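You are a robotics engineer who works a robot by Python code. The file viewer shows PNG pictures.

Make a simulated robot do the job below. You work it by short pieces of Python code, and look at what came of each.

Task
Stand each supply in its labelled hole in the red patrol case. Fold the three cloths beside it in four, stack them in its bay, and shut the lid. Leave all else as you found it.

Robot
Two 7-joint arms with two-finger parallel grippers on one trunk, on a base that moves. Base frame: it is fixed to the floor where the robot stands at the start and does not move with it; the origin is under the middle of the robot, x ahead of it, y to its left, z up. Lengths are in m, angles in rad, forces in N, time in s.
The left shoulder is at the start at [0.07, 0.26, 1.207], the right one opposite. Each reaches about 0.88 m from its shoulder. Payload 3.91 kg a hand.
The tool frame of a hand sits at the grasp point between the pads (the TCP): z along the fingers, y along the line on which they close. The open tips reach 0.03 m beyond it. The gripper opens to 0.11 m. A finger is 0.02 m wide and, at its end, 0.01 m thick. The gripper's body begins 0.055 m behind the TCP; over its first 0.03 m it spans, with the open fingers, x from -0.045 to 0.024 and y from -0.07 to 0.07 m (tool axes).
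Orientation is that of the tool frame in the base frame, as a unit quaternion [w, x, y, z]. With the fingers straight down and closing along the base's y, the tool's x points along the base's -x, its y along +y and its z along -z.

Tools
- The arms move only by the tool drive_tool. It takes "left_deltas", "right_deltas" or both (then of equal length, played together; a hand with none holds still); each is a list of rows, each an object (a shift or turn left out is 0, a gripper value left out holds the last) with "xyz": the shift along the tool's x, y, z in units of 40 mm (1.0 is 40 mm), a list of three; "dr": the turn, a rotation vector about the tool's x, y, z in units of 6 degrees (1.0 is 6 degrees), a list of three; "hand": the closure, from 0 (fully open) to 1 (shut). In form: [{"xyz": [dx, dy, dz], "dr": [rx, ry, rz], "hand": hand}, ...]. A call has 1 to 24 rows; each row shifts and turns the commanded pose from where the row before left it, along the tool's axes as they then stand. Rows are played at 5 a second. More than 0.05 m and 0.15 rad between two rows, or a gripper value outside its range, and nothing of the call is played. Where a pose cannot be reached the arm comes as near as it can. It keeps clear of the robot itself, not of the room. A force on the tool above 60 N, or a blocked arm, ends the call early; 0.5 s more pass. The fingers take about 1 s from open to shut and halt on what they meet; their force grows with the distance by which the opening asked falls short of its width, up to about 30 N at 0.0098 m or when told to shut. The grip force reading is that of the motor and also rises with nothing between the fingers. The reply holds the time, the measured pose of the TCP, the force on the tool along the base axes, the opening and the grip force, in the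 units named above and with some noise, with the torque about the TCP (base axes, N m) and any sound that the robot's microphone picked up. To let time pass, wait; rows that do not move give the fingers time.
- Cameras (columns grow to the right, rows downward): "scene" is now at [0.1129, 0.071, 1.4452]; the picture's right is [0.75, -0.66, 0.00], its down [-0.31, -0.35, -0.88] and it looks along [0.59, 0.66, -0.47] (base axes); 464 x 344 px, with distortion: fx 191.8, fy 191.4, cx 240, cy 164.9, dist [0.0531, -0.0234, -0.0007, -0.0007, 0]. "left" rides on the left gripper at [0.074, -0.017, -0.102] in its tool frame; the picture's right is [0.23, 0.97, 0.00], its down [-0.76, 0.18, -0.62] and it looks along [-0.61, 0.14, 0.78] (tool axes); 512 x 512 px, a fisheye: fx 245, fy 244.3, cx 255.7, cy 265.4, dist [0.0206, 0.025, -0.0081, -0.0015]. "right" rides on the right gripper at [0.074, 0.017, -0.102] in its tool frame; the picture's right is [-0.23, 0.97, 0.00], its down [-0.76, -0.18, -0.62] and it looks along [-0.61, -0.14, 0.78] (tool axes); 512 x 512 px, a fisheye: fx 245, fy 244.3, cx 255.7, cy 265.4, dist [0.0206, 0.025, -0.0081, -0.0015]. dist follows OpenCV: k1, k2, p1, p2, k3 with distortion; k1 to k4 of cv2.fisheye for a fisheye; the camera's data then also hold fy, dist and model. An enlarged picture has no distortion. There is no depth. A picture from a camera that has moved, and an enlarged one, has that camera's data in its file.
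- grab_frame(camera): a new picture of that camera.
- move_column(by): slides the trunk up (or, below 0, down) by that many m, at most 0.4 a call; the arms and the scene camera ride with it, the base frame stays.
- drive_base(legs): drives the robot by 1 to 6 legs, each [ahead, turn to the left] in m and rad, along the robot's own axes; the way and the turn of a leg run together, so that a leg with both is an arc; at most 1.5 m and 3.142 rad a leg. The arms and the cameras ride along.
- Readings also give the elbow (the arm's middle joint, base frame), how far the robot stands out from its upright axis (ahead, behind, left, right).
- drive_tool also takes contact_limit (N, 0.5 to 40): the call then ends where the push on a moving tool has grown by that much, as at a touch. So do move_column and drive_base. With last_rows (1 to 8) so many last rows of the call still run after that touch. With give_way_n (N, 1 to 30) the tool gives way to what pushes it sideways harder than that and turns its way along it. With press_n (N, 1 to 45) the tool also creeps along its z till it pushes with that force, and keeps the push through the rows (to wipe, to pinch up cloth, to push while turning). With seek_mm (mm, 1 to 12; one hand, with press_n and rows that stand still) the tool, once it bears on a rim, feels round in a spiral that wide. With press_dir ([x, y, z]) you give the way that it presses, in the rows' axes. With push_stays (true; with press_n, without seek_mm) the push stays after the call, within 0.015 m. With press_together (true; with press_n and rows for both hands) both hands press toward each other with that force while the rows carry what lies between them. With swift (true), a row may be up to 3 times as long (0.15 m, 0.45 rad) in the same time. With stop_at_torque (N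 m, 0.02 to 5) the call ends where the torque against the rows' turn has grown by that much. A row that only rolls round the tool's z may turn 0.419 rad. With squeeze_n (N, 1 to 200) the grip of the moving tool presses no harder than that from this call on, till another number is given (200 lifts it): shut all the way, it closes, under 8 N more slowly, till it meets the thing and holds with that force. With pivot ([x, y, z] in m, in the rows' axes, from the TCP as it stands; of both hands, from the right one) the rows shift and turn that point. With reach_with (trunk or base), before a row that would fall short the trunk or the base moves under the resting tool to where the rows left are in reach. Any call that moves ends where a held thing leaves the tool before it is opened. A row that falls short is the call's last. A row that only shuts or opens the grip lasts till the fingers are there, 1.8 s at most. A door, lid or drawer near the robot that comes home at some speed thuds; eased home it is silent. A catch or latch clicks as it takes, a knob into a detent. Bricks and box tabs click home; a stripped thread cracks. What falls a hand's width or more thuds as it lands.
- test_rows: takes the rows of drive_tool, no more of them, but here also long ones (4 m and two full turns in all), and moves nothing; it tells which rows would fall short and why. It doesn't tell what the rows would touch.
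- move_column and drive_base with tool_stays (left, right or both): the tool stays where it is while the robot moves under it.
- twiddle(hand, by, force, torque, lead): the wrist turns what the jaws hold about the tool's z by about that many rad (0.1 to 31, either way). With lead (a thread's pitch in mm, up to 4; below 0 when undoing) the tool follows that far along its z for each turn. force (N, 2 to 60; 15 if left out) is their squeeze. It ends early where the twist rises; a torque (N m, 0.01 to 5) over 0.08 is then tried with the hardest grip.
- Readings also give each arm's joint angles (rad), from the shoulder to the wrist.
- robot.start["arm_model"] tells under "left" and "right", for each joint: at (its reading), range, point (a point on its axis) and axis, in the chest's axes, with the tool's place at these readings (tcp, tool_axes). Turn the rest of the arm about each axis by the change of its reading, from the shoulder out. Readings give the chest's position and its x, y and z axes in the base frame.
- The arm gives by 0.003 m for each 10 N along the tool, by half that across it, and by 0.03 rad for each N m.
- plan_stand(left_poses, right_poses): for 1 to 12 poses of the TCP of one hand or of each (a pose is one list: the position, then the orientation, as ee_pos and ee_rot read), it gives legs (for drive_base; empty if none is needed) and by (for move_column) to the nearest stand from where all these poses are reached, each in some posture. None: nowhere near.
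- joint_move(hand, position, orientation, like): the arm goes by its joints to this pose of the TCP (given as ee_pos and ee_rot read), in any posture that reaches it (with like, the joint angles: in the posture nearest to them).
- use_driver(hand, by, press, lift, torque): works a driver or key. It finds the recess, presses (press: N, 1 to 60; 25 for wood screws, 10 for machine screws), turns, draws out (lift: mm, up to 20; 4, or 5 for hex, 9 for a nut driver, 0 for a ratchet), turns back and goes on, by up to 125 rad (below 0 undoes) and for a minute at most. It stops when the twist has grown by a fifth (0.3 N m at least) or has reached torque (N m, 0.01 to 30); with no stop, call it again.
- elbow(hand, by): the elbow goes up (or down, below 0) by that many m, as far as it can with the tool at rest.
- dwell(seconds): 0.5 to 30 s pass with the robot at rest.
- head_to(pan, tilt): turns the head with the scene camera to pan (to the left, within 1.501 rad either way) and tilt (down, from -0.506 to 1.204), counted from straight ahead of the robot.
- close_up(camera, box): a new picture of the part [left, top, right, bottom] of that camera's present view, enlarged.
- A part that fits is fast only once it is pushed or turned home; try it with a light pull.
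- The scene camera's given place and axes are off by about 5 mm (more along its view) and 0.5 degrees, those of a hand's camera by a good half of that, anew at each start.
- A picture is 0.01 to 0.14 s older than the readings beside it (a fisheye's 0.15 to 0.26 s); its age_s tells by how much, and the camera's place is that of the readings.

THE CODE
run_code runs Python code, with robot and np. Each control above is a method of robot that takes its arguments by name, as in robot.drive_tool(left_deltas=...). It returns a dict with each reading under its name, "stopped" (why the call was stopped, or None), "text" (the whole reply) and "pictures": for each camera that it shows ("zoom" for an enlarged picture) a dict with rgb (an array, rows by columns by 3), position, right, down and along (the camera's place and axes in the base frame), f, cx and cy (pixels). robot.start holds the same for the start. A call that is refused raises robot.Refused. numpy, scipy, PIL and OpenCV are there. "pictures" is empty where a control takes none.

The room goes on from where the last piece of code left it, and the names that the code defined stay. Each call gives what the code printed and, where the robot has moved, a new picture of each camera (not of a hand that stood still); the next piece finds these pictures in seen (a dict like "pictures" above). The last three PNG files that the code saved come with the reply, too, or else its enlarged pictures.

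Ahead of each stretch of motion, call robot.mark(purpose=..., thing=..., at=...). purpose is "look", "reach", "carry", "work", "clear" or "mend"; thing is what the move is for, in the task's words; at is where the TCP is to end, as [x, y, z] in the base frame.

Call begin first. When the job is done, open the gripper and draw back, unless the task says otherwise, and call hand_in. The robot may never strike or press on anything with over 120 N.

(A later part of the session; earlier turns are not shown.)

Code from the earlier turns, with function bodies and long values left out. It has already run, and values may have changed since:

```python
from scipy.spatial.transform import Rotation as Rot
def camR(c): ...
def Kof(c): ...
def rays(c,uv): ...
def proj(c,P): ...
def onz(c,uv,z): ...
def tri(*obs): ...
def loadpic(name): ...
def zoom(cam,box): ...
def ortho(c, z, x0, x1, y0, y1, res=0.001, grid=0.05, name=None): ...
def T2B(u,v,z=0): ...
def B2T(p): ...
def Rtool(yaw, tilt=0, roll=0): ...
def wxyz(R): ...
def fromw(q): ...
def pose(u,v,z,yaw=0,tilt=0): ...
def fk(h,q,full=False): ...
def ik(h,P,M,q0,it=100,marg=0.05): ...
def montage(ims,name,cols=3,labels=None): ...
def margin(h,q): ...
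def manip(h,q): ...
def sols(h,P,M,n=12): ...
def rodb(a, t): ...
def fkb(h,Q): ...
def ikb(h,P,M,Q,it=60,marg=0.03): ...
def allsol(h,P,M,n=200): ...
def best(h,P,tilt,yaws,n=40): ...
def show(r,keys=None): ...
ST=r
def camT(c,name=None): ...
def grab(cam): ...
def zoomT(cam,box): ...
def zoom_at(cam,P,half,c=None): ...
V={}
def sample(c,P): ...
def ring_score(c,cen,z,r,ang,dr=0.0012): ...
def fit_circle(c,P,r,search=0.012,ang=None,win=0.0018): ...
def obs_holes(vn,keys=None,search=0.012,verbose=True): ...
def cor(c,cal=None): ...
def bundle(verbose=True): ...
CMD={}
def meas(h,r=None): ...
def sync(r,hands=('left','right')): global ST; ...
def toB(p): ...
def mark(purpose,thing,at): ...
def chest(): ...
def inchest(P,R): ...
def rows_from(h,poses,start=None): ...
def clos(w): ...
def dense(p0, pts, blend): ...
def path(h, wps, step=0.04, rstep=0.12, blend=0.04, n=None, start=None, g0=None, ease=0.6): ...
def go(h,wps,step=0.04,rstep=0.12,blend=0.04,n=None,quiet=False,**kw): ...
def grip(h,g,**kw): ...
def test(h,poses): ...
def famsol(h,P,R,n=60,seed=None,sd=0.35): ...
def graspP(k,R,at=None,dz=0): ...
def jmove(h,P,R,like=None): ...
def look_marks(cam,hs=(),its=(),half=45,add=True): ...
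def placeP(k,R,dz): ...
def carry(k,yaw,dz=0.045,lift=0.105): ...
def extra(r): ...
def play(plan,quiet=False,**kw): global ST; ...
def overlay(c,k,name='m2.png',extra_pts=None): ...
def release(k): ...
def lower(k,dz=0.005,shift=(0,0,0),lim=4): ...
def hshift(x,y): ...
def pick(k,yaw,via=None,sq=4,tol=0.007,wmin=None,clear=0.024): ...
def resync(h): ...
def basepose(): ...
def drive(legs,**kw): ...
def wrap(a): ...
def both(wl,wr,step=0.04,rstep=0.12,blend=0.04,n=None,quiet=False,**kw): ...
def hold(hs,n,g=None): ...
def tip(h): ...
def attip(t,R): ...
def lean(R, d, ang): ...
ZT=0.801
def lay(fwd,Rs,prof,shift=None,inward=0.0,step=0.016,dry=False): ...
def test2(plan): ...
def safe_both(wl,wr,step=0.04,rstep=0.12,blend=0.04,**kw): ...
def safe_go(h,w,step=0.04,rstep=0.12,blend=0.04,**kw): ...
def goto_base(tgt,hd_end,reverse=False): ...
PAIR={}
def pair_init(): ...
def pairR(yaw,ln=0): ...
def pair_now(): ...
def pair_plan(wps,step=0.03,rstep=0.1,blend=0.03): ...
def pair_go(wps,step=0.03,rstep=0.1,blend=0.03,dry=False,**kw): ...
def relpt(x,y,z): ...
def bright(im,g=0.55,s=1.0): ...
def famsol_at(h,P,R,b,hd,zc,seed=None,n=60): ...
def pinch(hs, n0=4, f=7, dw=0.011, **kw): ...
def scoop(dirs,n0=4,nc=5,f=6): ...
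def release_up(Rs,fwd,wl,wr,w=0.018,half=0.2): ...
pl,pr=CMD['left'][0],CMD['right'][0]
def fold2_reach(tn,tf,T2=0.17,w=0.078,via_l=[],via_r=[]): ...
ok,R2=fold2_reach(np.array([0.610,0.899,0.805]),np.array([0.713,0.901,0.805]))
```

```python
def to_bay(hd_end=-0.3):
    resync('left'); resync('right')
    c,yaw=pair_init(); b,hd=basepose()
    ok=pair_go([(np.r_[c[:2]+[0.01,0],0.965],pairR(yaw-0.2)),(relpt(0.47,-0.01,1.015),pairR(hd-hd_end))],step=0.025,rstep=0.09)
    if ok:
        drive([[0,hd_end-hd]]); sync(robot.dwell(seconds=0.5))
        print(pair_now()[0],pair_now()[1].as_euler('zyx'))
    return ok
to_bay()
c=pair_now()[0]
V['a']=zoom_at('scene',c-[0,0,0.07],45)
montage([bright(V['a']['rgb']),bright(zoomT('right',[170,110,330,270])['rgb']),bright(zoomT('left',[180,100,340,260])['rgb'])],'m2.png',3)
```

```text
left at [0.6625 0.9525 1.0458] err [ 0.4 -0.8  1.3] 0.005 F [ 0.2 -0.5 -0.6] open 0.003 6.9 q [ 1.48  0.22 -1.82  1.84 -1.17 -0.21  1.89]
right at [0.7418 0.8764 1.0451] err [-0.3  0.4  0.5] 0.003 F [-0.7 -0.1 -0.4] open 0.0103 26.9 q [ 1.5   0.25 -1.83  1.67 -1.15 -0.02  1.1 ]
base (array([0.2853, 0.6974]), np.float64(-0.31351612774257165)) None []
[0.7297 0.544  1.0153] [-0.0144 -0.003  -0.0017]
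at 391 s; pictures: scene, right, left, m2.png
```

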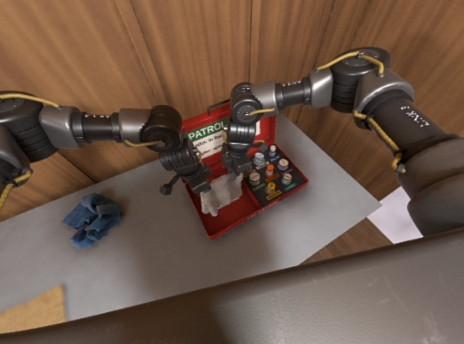

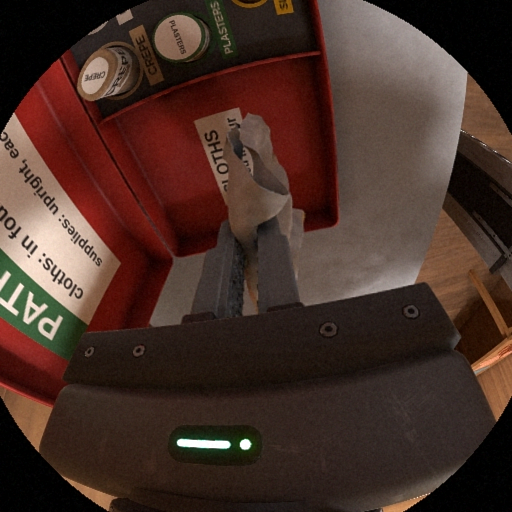

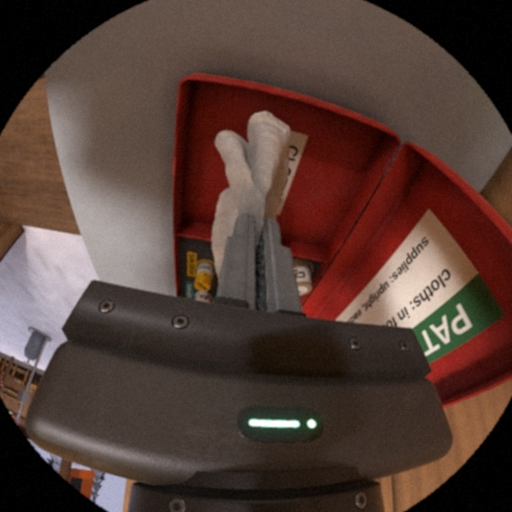

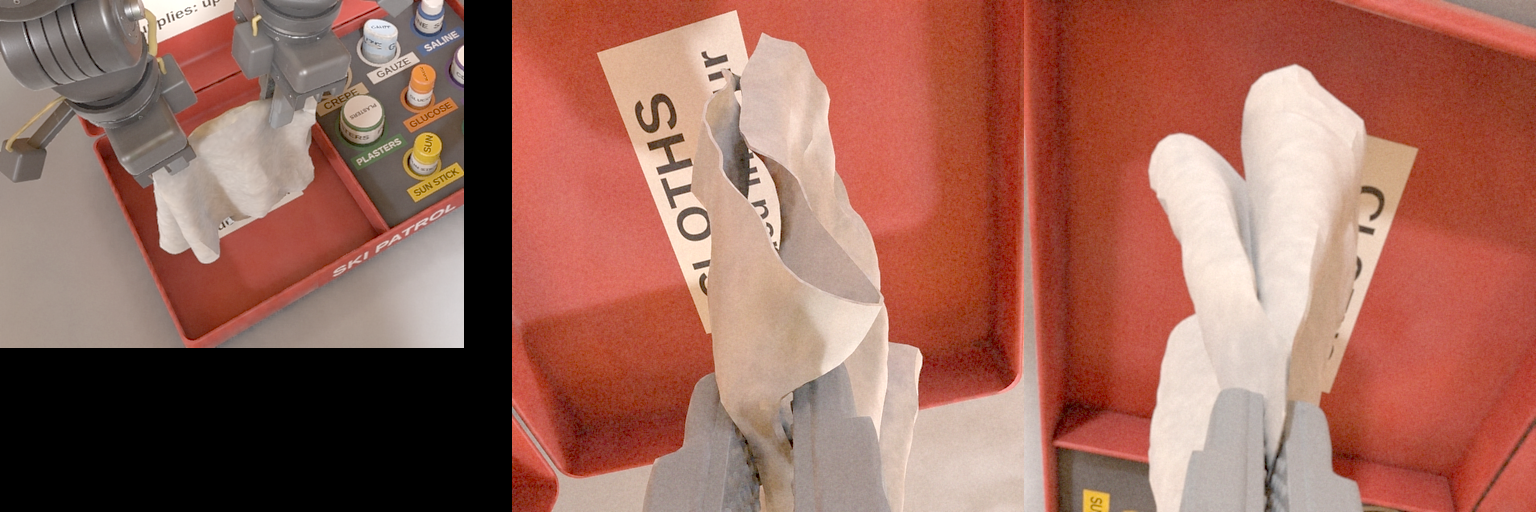

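```python
def pair_spread(d):
    for h,sg in (('left',1),('right',-1)):
        p,R=PAIR['rel'][h]; PAIR['rel'][h]=(p+[0,sg*d/2,0],R)
def lay_bay(vc,z0=0.0,uf=0.688,ut=0.893):
    WB=[(np.array([0.84,vc,1.0+z0]),pairR(0,0.3)),(np.array([ut-0.02,vc,0.968+z0]),pairR(0,0.4)),(np.array([ut,vc,0.953+z0]),pairR(0,0.4))]
    if not pair_go(WB,step=0.018,blend=0.02,quiet=False): return False
    WB=[(np.array([ut-0.018,vc,0.937+z0]),pairR(0,0.4)),(np.array([ut-0.075,vc,0.921+z0]),pairR(0,0.4)),(np.array([uf+0.068,vc,0.872+z0]),pairR(0,0.44)),(np.array([uf,vc,0.821+z0]),pairR(0,0.48))]
    return pair_go(WB,step=0.019,blend=0.025)
def look_bay(z=0.815):
    V['a']=zoom_at('scene',[0.77,0.53,0.82],32)
    ortho(cor(V['a']),z,0.62,0.92,0.4,0.66,res=0.0004,name='m1.png')
    montage([bright(zoomT('right',[100,140,290,330])['rgb']),bright(zoomT('left',[225,140,415,330])['rgb'])],'m2.png',2)
pair_spread(0.005)
mark('carry','white cloth',[0.675,0.48,0.847])
lay_bay(0.538); look_bay()
```

```text
left at [0.8808 0.5961 0.9801] err [-0.6  0.  -0.1] 0.004 F [-0.4 -1.4 -0.6] open 0.003 6.7 q [ 1.4   0.19 -1.98  1.44 -0.92 -0.5   1.49]
right at [0.8815 0.4801 0.9802] err [ 0.   0.2 -0.1] 0.001 F [-1.1  1.5  0.1] open 0.0099 26.0 q [ 1.35  0.13 -1.89  1.17 -0.75 -0.2   0.64]
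left at [0.6738 0.5962 0.8473] err [-0.5  0.1  0.1] 0.007 F [ 0.1 -1.   1.2] open 0.0032 7.0 q [ 1.03 -0.03 -2.13  1.56 -1.   -1.04  1.85]
right at [0.6744 0.4807 0.8476] err [0.  0.8 0.3] 0.001 F [-1.3  0.6  0.5] open 0.0099 25.8 q [ 1.04  0.39 -2.12  1.68 -0.25 -0.74  0.49]
at 397 s; pictures: scene, right, left, m1.png, m2.png
```

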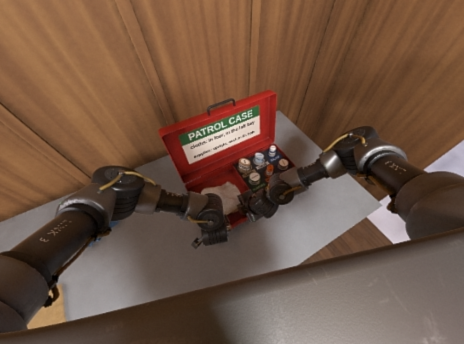

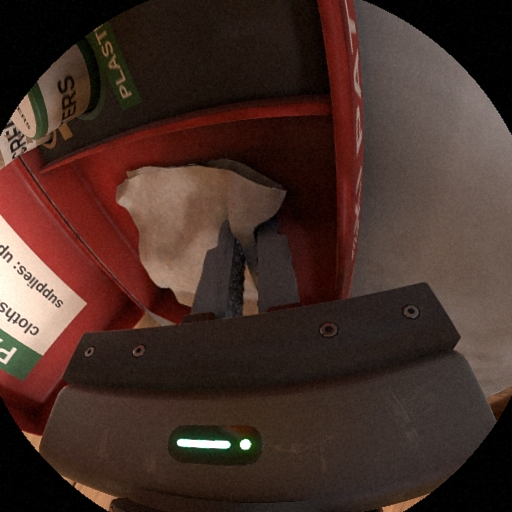

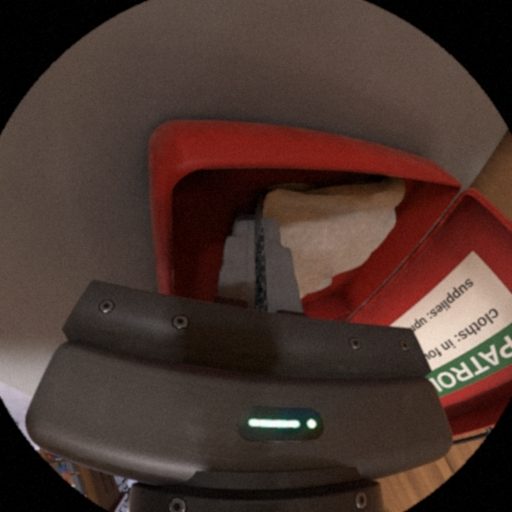

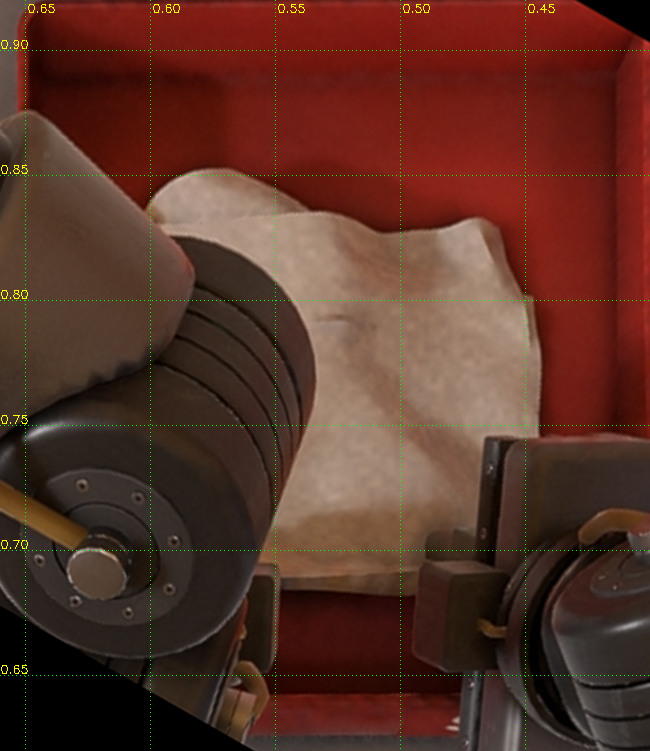

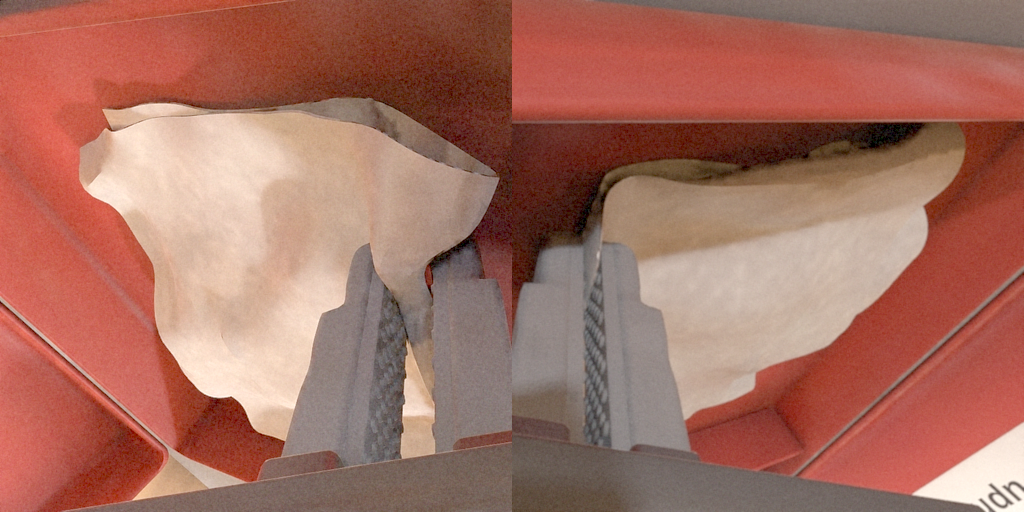

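```python
def release_bay(name):
    mark('clear',name,[0.70,0.40,1.0])
    plan={h:[(CMD[h][0],CMD[h][1],clos(max(0.016,ST[h+'_opening']+0.011)))] for h in ('left','right')}; play(plan,quiet=True)
    W={}
    for h in ('left','right'):
        p,R=CMD[h]; Q=Rot.from_euler('y',0.12)*R
        W[h]=[(p+[-0.018,0,0.04],Q,None)]
    W['left']+=[(np.array([0.72,0.73,1.0]),Rtool(-1.7,0.05),clos(0.045))]
    W['right']+=[(np.array([0.70,0.39,1.0]),Rtool(1.25,0.05),clos(0.045))]
    ok=safe_both(W['left'],W['right'],step=0.025,blend=0.02)
    V['a']=zoom_at('scene',[0.76,0.53,0.82],32); V['c']=zoom_at('right',[0.76,0.53,0.82],90); V['b']=zoom_at('left',[0.76,0.53,0.82],90)
    montage([bright(ortho(cor(V['a']),0.815,0.62,0.92,0.4,0.66,res=0.0005)),bright(V['b']['rgb']),bright(V['c']['rgb'])],'m1.png',3)
    return ok
release_bay('white cloth')
```

```text
left at [0.72   0.7315 1.0004] err [-0.   1.5  0.4] 0.007 F [-0.7 -0.4 -0.2] open 0.0433 0.1 q [ 1.39  0.46 -1.89  2.04 -1.23 -0.34  1.72]
right at [0.6999 0.3905 1.0001] err [-0.1  0.5  0.1] 0.004 F [-1. -0.  0.] open 0.0439 0.0 q [ 1.45  0.42 -1.91  1.72 -1.15 -0.15  1.29]
at 400 s; pictures: scene, right, left, m1.png
```

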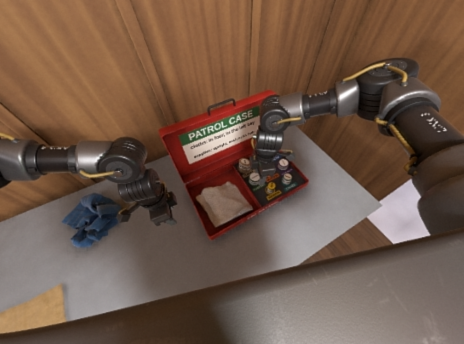

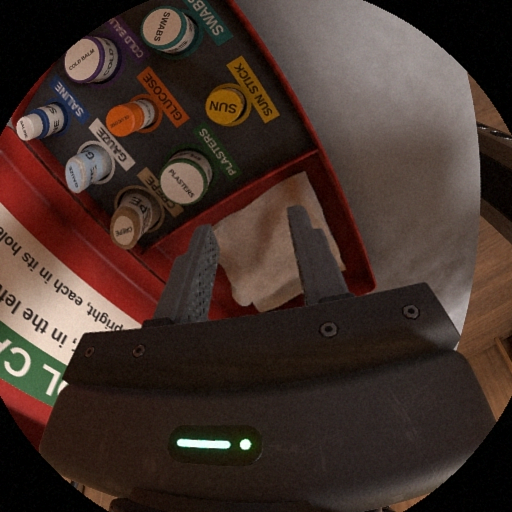

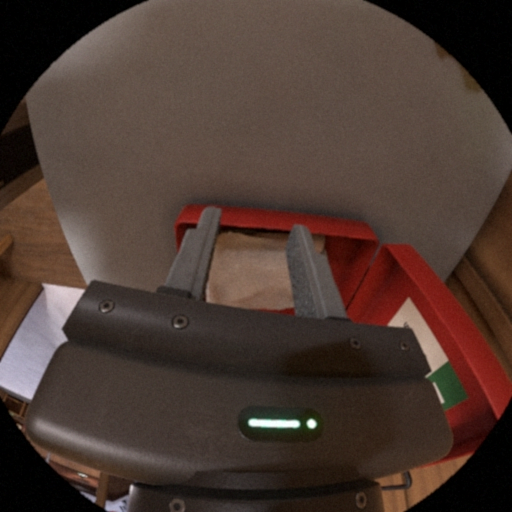

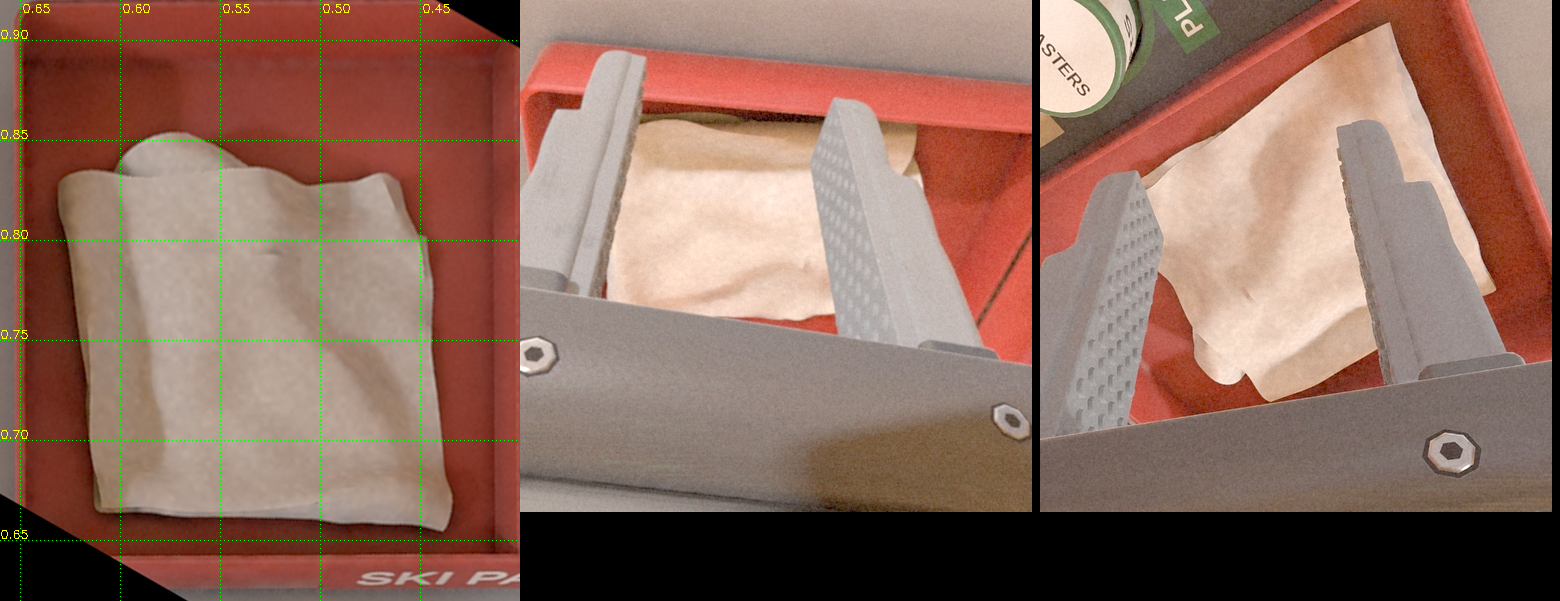

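```python
mark('reach','tan cloth',[0.59,1.19,0.834])
drive([[-0.11,1.81],[0.435,0],[0,-0.95]]); sync(robot.dwell(seconds=0.5))
print(CMD['left'][0],CMD['right'][0])
V['a']=zoom_at('scene',[0.585,1.32,0.80],70); V['b']=zoom_at('left',[0.585,1.32,0.80],170); V['c']=zoom_at('right',[0.585,1.32,0.80],130)
montage([ortho(cor(V[k]),ZT+0.002,0.37,0.8,1.1,1.55,res=0.0007) for k in 'abc'],'m1.png',2)
```

```text
base (array([0.2254, 1.0826]), np.float64(0.5837180470814252)) None []
[0.4712 1.4426 1.0003] [0.7242 1.2145 1.    ]
at 411 s; pictures: scene, right, left, m1.png
```

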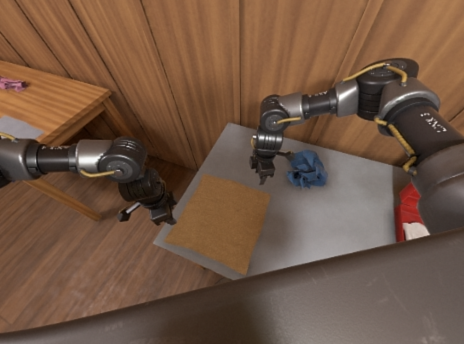

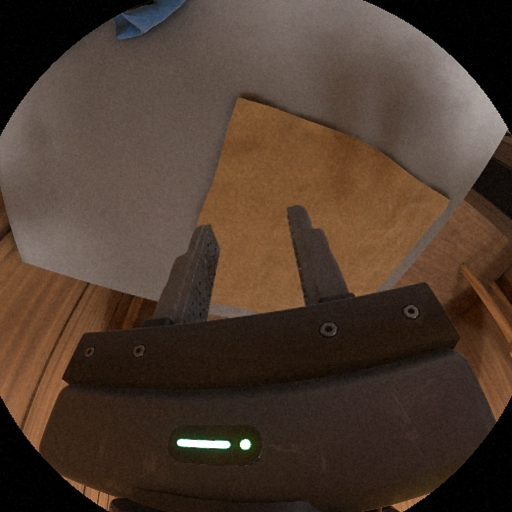

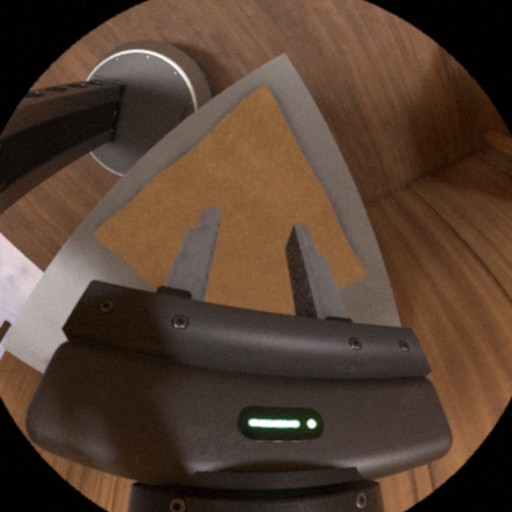

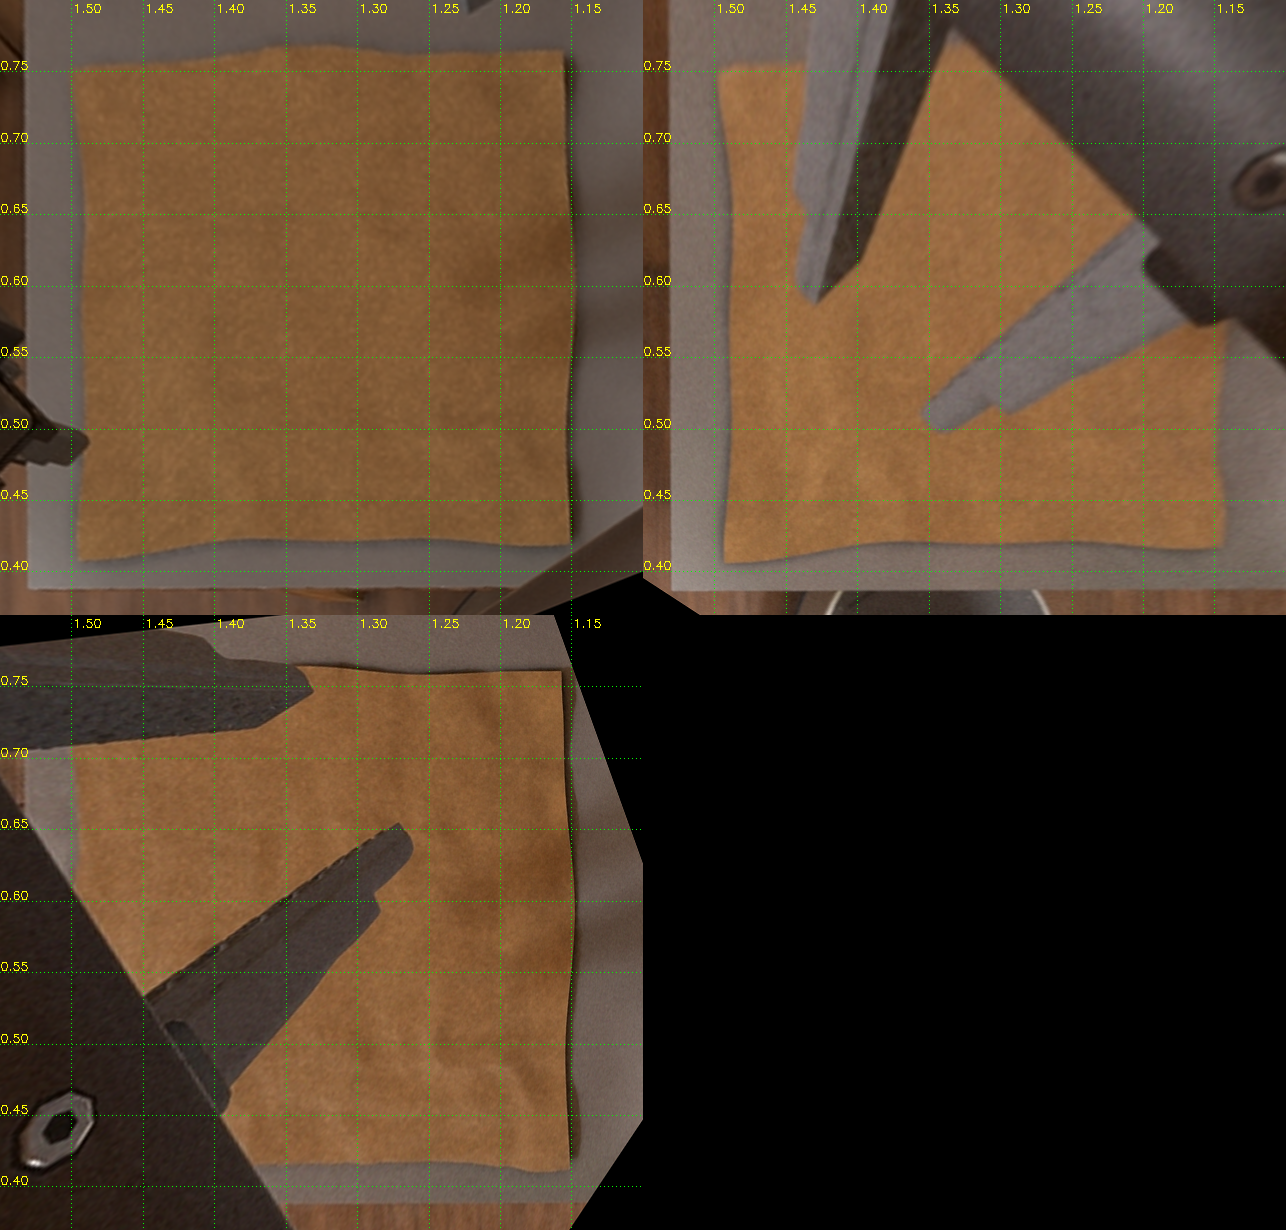

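```python
PR=np.array([0.5905,1.183,0.834]); PL=np.array([0.584,1.458,0.834]); d=PL-PR; yw=np.arctan2(d[1],d[0])
RR=Rtool(yw,0); RL=Rtool(yw-np.pi,0); g=clos(0.046)
mark('reach','tan cloth',PR)
ok=safe_both([(PL+[0,0,0.06],RL,g),(PL,RL,g)],[(PR+[0,0,0.06],RR,g),(PR,RR,g)],step=0.028,blend=0.03)
if ok:
    mark('work','tan cloth',PR)
    pinch(['left','right'],n0=4,f=7)
    montage([bright(zoomT('right',[150,110,360,320])['rgb']),bright(zoomT('left',[150,110,360,320])['rgb'])],'m1.png',2)
```

```text
left at [0.5846 1.458  0.8345] err [ 0.6 -0.   0.5] 0.003 F [ 0.1 -0.6 -0.6] open 0.0464 0.1 q [ 1.18  0.1  -2.1   1.1  -0.9  -0.11  0.5 ]
right at [0.5907 1.183  0.8341] err [ 0.2 -0.   0.1] 0.001 F [-0.7 -0.6  0.2] open 0.0439 0.1 q [ 1.04  0.26 -1.99  1.63 -1.03 -0.54  1.88]
left at [0.5843 1.4578 0.8313] err [ 0.3 -0.2 -2.7] 0.006 F [-1.4 -0.5  7. ] open 0.0019 30.2 q [ 1.17  0.09 -2.1   1.08 -0.9  -0.12  0.5 ]
right at [0.5896 1.1832 0.8312] err [-0.9  0.2 -2.8] 0.004 F [-1.5 -0.   5.5] open 0.0019 30.0 q [ 1.03  0.26 -1.98  1.61 -1.03 -0.55  1.87]
at 422 s; pictures: scene, right, left, m1.png
```

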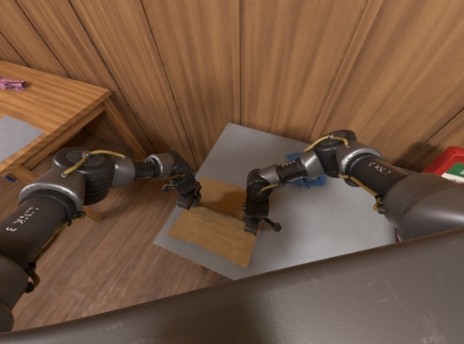

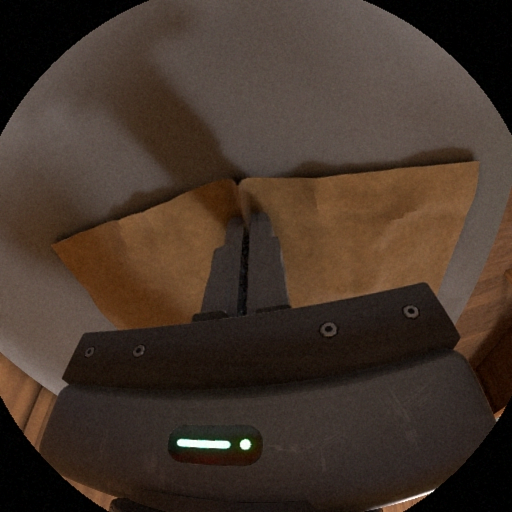

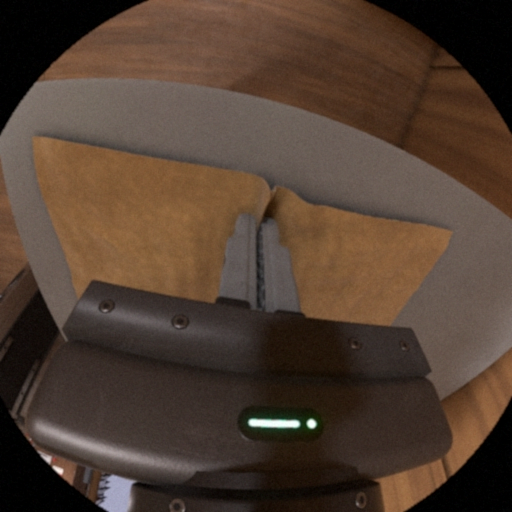

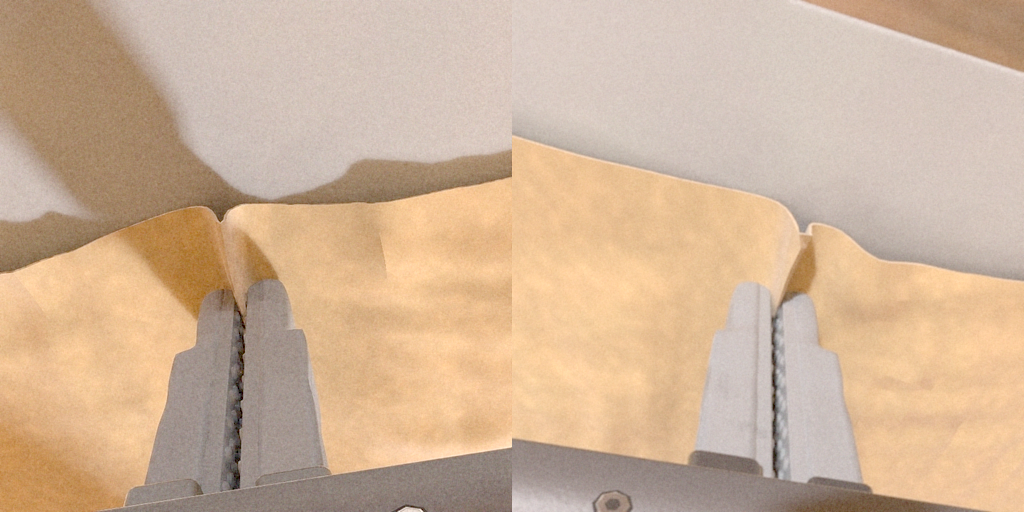

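```python
for h,R in (('left',RL),('right',RR)): CMD[h]=(meas(h)[0]-[0,0,0.002],R)
fw=np.array([np.sin(yw),-np.cos(yw),0])
pl,pr=CMD['left'][0],CMD['right'][0]
D=[np.array([0.01,0,0.03]),np.array([0.12,-0.012,0.15]),np.array([0.195,-0.02,0.18])]; A=[0,0.08,0.15]
mark('work','tan cloth',pr+[-0.04,-0.02,0.008])
ok=safe_both([(pl+d,lean(RL,fw,a)) for d,a in zip(D,A)],[(pr+d,lean(RR,fw,a)) for d,a in zip(D,A)],step=0.02,blend=0.02)
if ok:
    resync('left'); resync('right'); print(tip('left'),tip('right'))
    im=[bright(zoomT('right',[170,100,330,260])['rgb']),bright(zoomT('left',[180,100,340,260])['rgb'])]
    Rs={'left':RL,'right':RR}
    ok=lay(fw,Rs,((-0.03,0.945,0.17),(-0.10,0.918,0.22),(-0.165,0.865,0.3),(-0.228,0.811,0.38)),step=0.018)
    im+=[bright(zoomT('right',[100,130,290,320])['rgb']),bright(zoomT('left',[225,130,415,320])['rgb'])]
    montage(im,'m2.png',2)
    V['a']=zoom_at('scene',[0.63,1.3,0.81],55); ortho(cor(V['a']),ZT+0.004,0.5,0.78,1.09,1.51,res=0.0005,name='m1.png')
```

```text
left at [0.7785 1.4385 1.0085] err [-0.8  0.7 -0.8] 0.007 F [ 0.2 -0.6 -0.5] open 0.0019 29.4 q [ 1.4  -0.32 -2.14  0.4  -1.04  0.35  0.34]
right at [0.7857 1.1634 1.0084] err [ 1.1  0.2 -0.8] 0.006 F [-1.1 -0.6  0.4] open 0.0019 29.9 q [ 1.48  0.52 -1.94  1.76 -1.2  -0.3   1.78]
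[0.7829 1.4386 0.9788] [0.7902 1.1635 0.9787]
every row is in reach
left at [0.5443 1.4323 0.8386] err [ 0.5 -0.7 -0.3] 0.005 F [ 0.4 -0.1 -0.7] open 0.0019 30.3 q [ 1.09  0.36 -2.1   1.59 -0.47 -0.65  0.42]
right at [0.5511 1.1582 0.839 ] err [-0.   0.3  0.1] 0.002 F [-0.5 -1.1  1.3] open 0.0019 30.4 q [ 1.01 -0.04 -2.26  1.72 -1.41 -0.89  2.62]
at 429 s; pictures: scene, right, left, m2.png, m1.png
```

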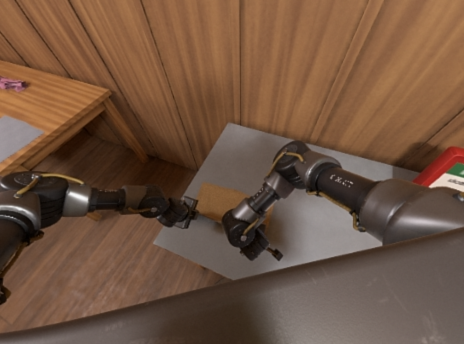

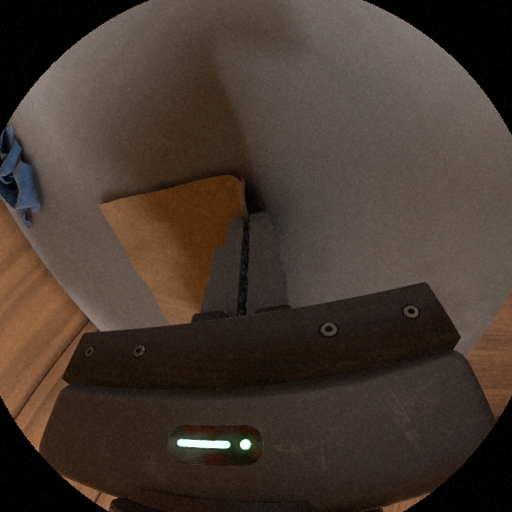

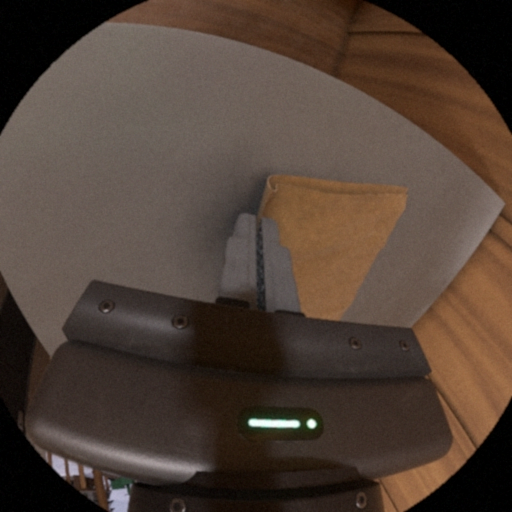

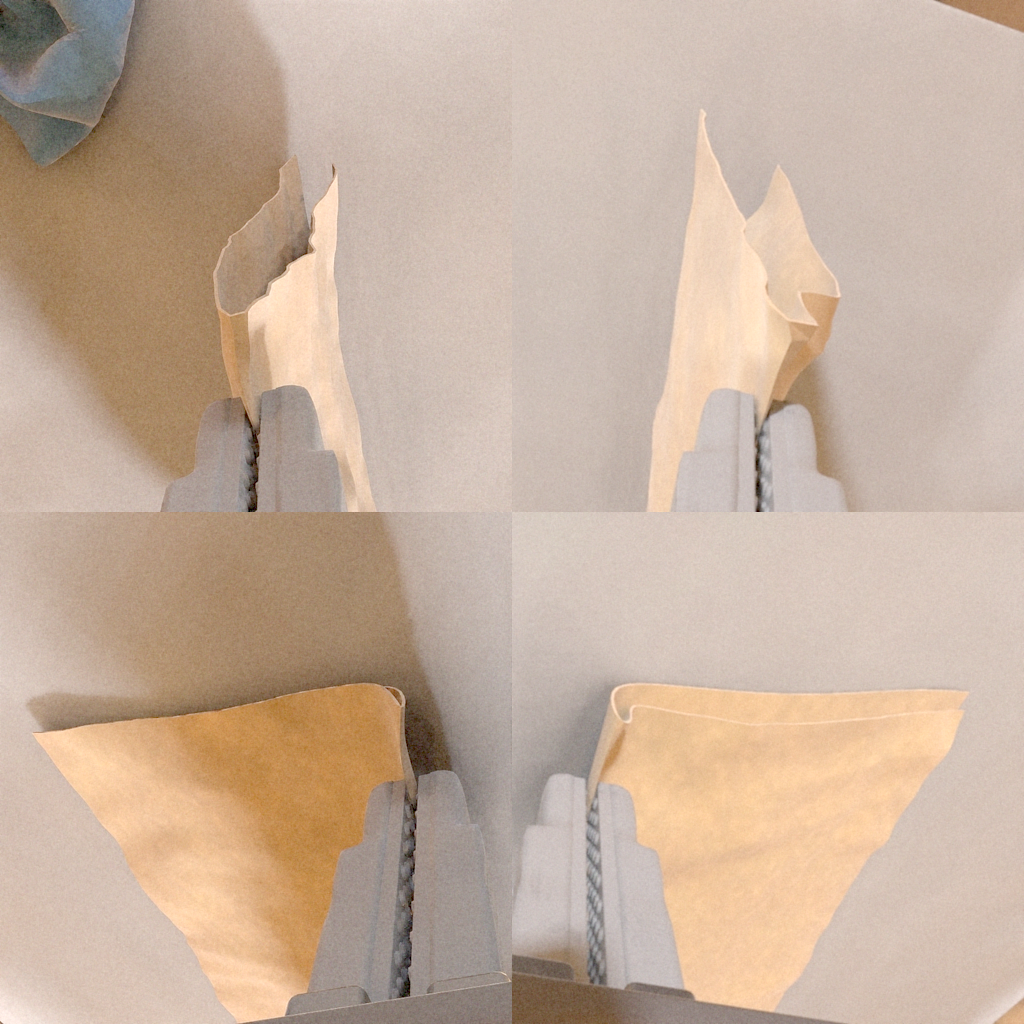

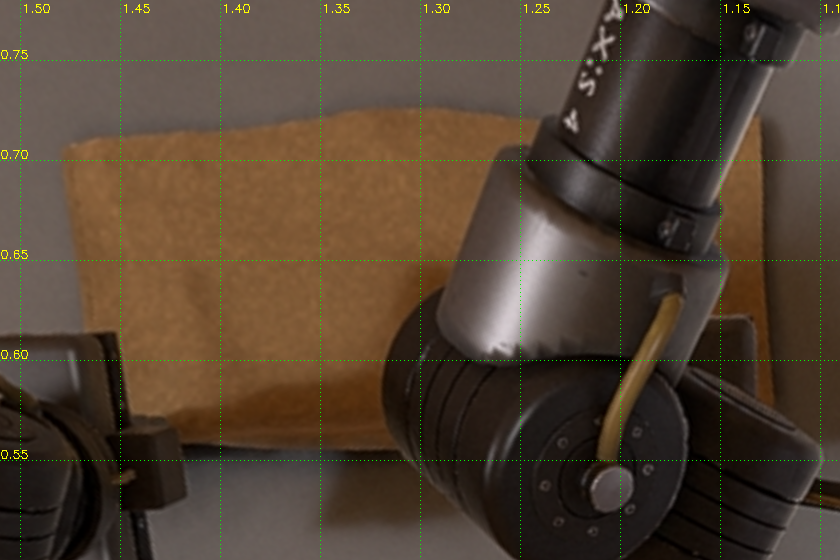

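```python
mark('clear','tan cloth',[0.69,1.2,0.95])
play(hold(['left','right'],1,clos(0.018)),quiet=True)
pl,pr=CMD['left'][0],CMD['right'][0]
ok=safe_both([(pl+[-0.008,0,0.038],lean(RL,fw,0.2),None),(np.array([0.53,1.42,0.95]),Rtool(-0.7,0.1),clos(0.078))],[(pr+[-0.003,0,0.038],lean(RR,fw,0.15),None),(np.array([0.67,1.14,0.95]),Rtool(2.4,0.1),clos(0.078))],step=0.028,blend=0.025)
V['a']=zoom_at('scene',[0.63,1.3,0.81],55); V['c']=zoom_at('right',[0.63,1.22,0.81],130); V['b']=zoom_at('left',[0.63,1.36,0.81],130)
montage([bright(ortho(cor(V[k]),ZT+0.004,0.52,0.76,1.09,1.51,res=0.0005)) for k in 'abc'],'m1.png',1)
```

```text
left at [0.5301 1.42   0.9497] err [ 0.1 -0.  -0.3] 0.006 F [ 0.3 -0.5  0. ] open 0.0777 0.1 q [ 1.24  0.36 -1.8   1.75 -1.18 -0.38  1.62]
right at [0.6698 1.1398 0.9499] err [-0.2 -0.2 -0.1] 0.006 F [-1.  -0.4 -0.1] open 0.0777 0.1 q [ 1.41  0.52 -2.13  1.94 -0.91 -0.31  1.08]
at 433 s; pictures: scene, right, left, m1.png
```

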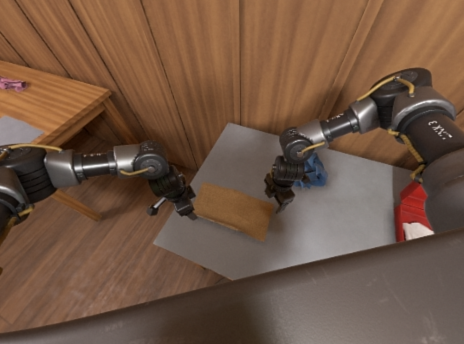

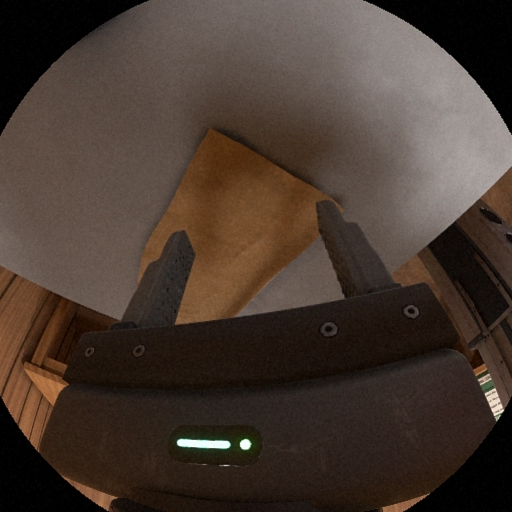

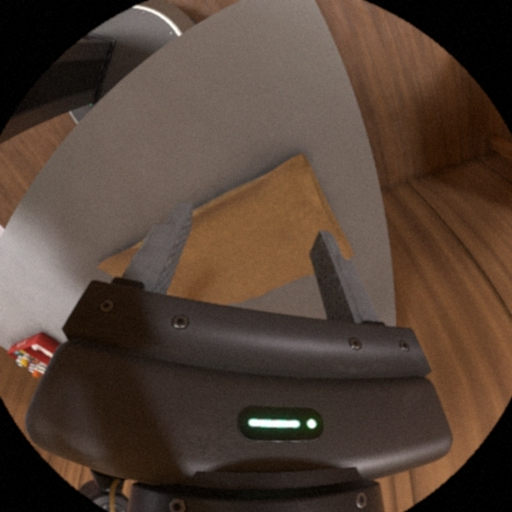

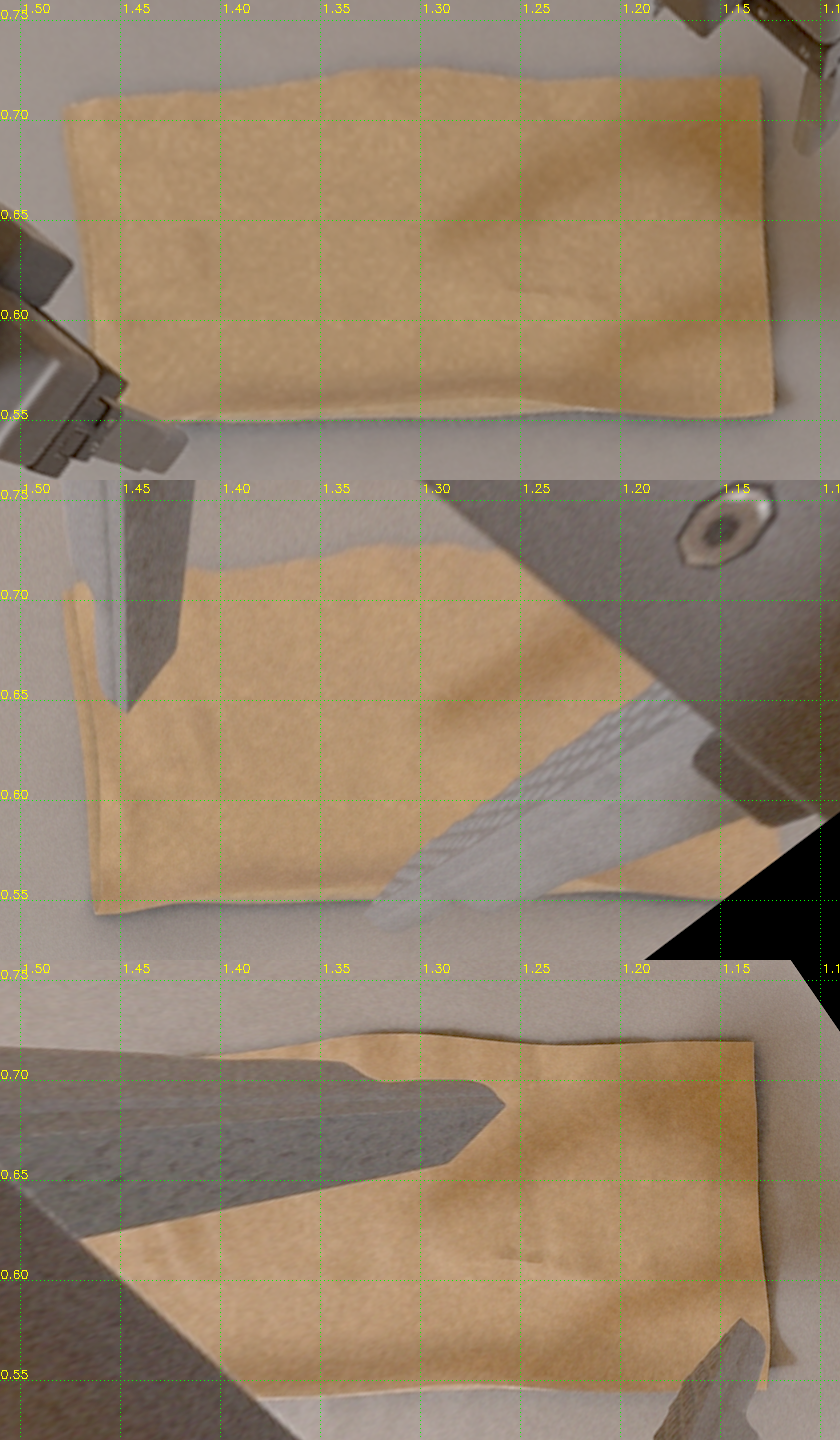

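```python
mark('reach','tan cloth',[0.684,1.301,0.834])
ok,R2=fold2_reach(np.array([0.574,1.2945,0.805]),np.array([0.679,1.301,0.805]))
if ok:
    mark('work','tan cloth',CMD['right'][0])
    pinch(['left','right'],n0=6,f=8,dw=0.009)
    im=[bright(zoomT('right',[170,130,330,290])['rgb']),bright(zoomT('left',[180,130,340,290])['rgb'])]
    if min(ST['left_opening'],ST['right_opening'])>0.0026:
        for h in R2: CMD[h]=(meas(h)[0]-[0,0,0.002],R2[h])
        mark('carry','tan cloth',[0.68,0.48,0.86])
        safe_both([(CMD['left'][0]+[0,0,0.09],None)],[(CMD['right'][0]+[0,0,0.09],None)],step=0.018)
        im+=[bright(zoomT('right',[130,100,380,300])['rgb']),bright(zoomT('left',[130,100,380,300])['rgb'])]
    montage(im,'m2.png',2)
```

```text
left at [0.5698 1.2941 0.8345] err [ 0.8 -0.1 -0.1] 0.003 F [ 0.4 -0.5  0.2] open 0.0777 0.1 q [ 0.94  0.02 -1.81  1.34 -1.01 -0.67  2.25]
right at [0.683  1.3003 0.834 ] err [-1.1 -1.  -0.6] 0.004 F [-0.7 -0.  -0.4] open 0.0777 0.0 q [ 1.18 -0.03 -2.19  0.9  -0.86  0.2   0.02]
left at [0.571  1.2936 0.8328] err [ 2.  -0.5 -1.8] 0.005 F [ 1.2 -0.4  6.7] open 0.0068 3.9 q [ 0.93  0.02 -1.8   1.33 -1.   -0.67  2.23]
right at [0.6824 1.3014 0.8328] err [-1.7  0.  -1.8] 0.007 F [-1.7 -2.1  9.7] open 0.0118 28.1 q [ 1.17 -0.04 -2.19  0.88 -0.86  0.2   0.01]
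left at [0.5703 1.2946 0.9199] err [-0.7  0.9 -0.9] 0.003 F [ 1.  -0.3 -0.8] open 0.0025 30.0 q [ 1.09  0.03 -1.76  1.59 -1.27 -0.63  2.56]
right at [0.6829 1.3009 0.919 ] err [ 0.6 -0.5 -1.8] 0.004 F [-1.  -0.6 -0.5] open 0.0116 27.7 q [ 1.34  0.08 -2.07  1.23 -0.99  0.12  0.15]
at 452 s; pictures: scene, right, left, m2.png
```

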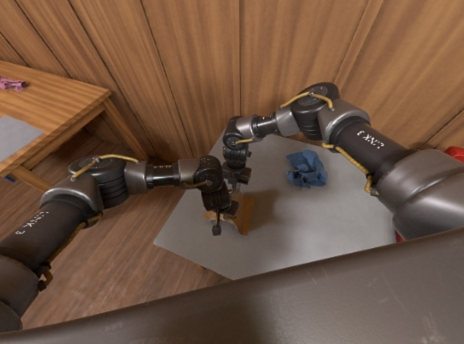

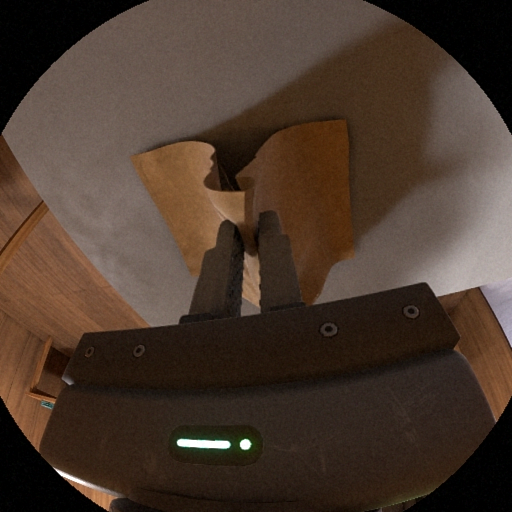

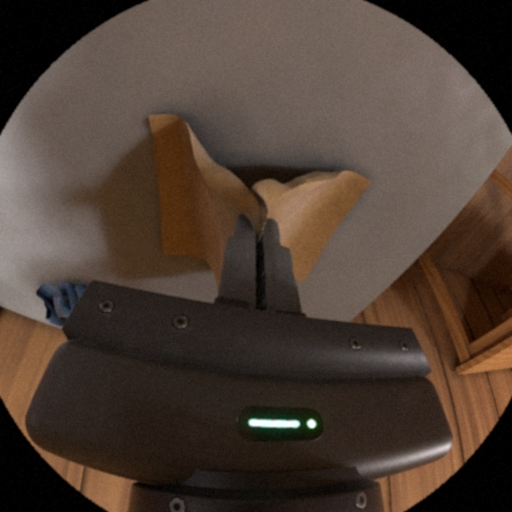

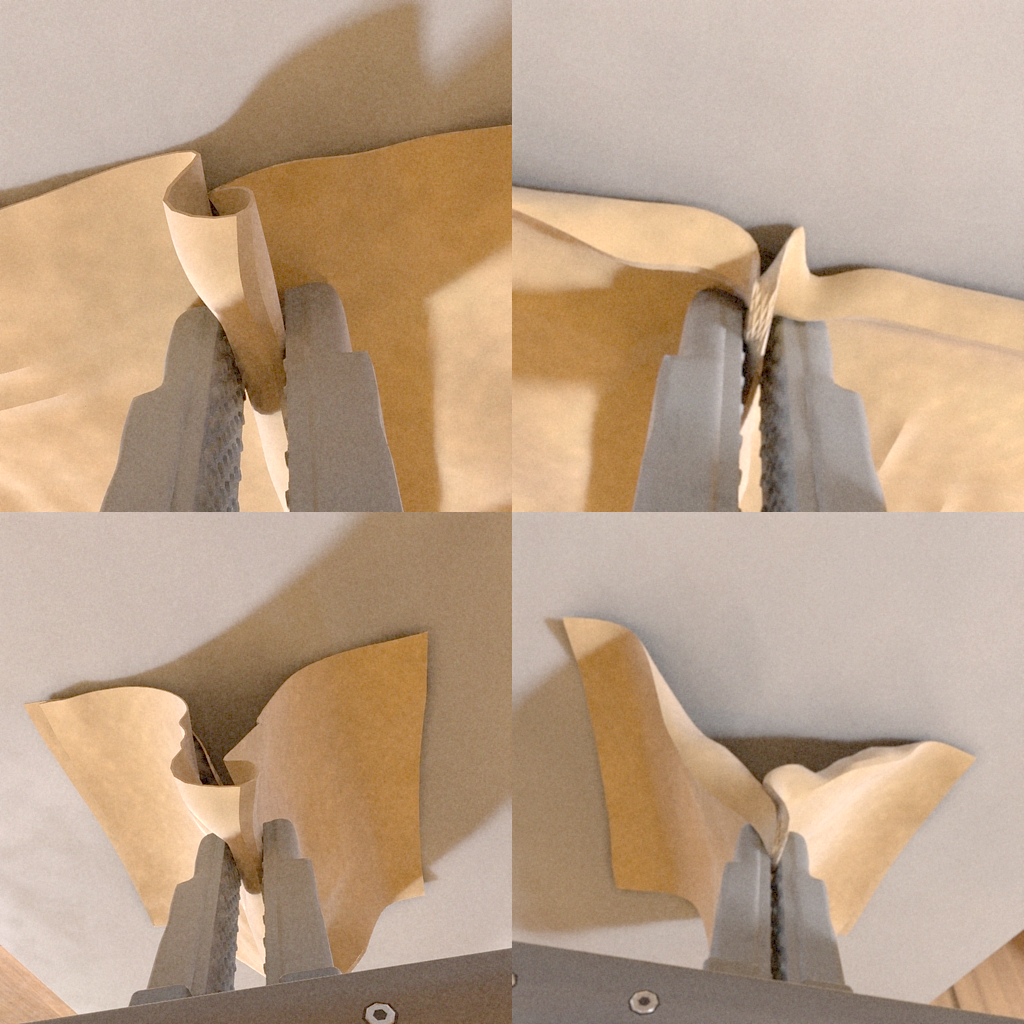

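```python
resync('left'); resync('right')
c,yaw=pair_init(); b,hd=basepose(); hd_end=-0.29
ok=pair_go([(np.r_[c[:2]+[0.005,0],0.965],pairR(yaw-0.2)),(relpt(0.47,-0.01,1.035),pairR(hd-hd_end))],step=0.025,rstep=0.09)
if ok:
    goto_base([0.245,0.68],hd_end); sync(robot.dwell(seconds=0.5))
    print(pair_now()[0],pair_now()[1].as_euler('zyx'),ST['left_opening'],ST['right_opening'])
    c=pair_now()[0]
    V['a']=zoom_at('scene',c-[0,0,0.07],45); V['c']=zoom_at('right',[0.8,0.53,0.82],70); V['b']=zoom_at('left',[0.8,0.55,0.82],70)
    montage([bright(V['a']['rgb']),bright(zoomT('right',[170,110,330,270])['rgb']),bright(zoomT('left',[180,100,340,260])['rgb'])],'m2.png',3)
    montage([bright(V[k]['rgb']) for k in 'bc'],'m1.png',2)
```

```text
left at [0.5795 1.3704 1.064 ] err [-0.1  0.8 -1. ] 0.007 F [ 0.5 -0.5 -0.8] open 0.0025 30.5 q [ 1.53  0.22 -1.82  1.87 -1.16 -0.18  1.91]
right at [0.6659 1.2976 1.0641] err [-0.3  0.3 -0. ] 0.003 F [-0.8 -0.5 -0.5] open 0.0116 27.5 q [ 1.52  0.26 -1.79  1.7  -1.19 -0.01  1.13]
base (array([0.2465, 0.6825]), np.float64(-0.28126676422864394)) None []
[0.6949 0.5428 1.0345] [0.013  0.0001 0.0022] 0.0025 0.0036
at 466 s; pictures: scene, right, left, m2.png, m1.png
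```

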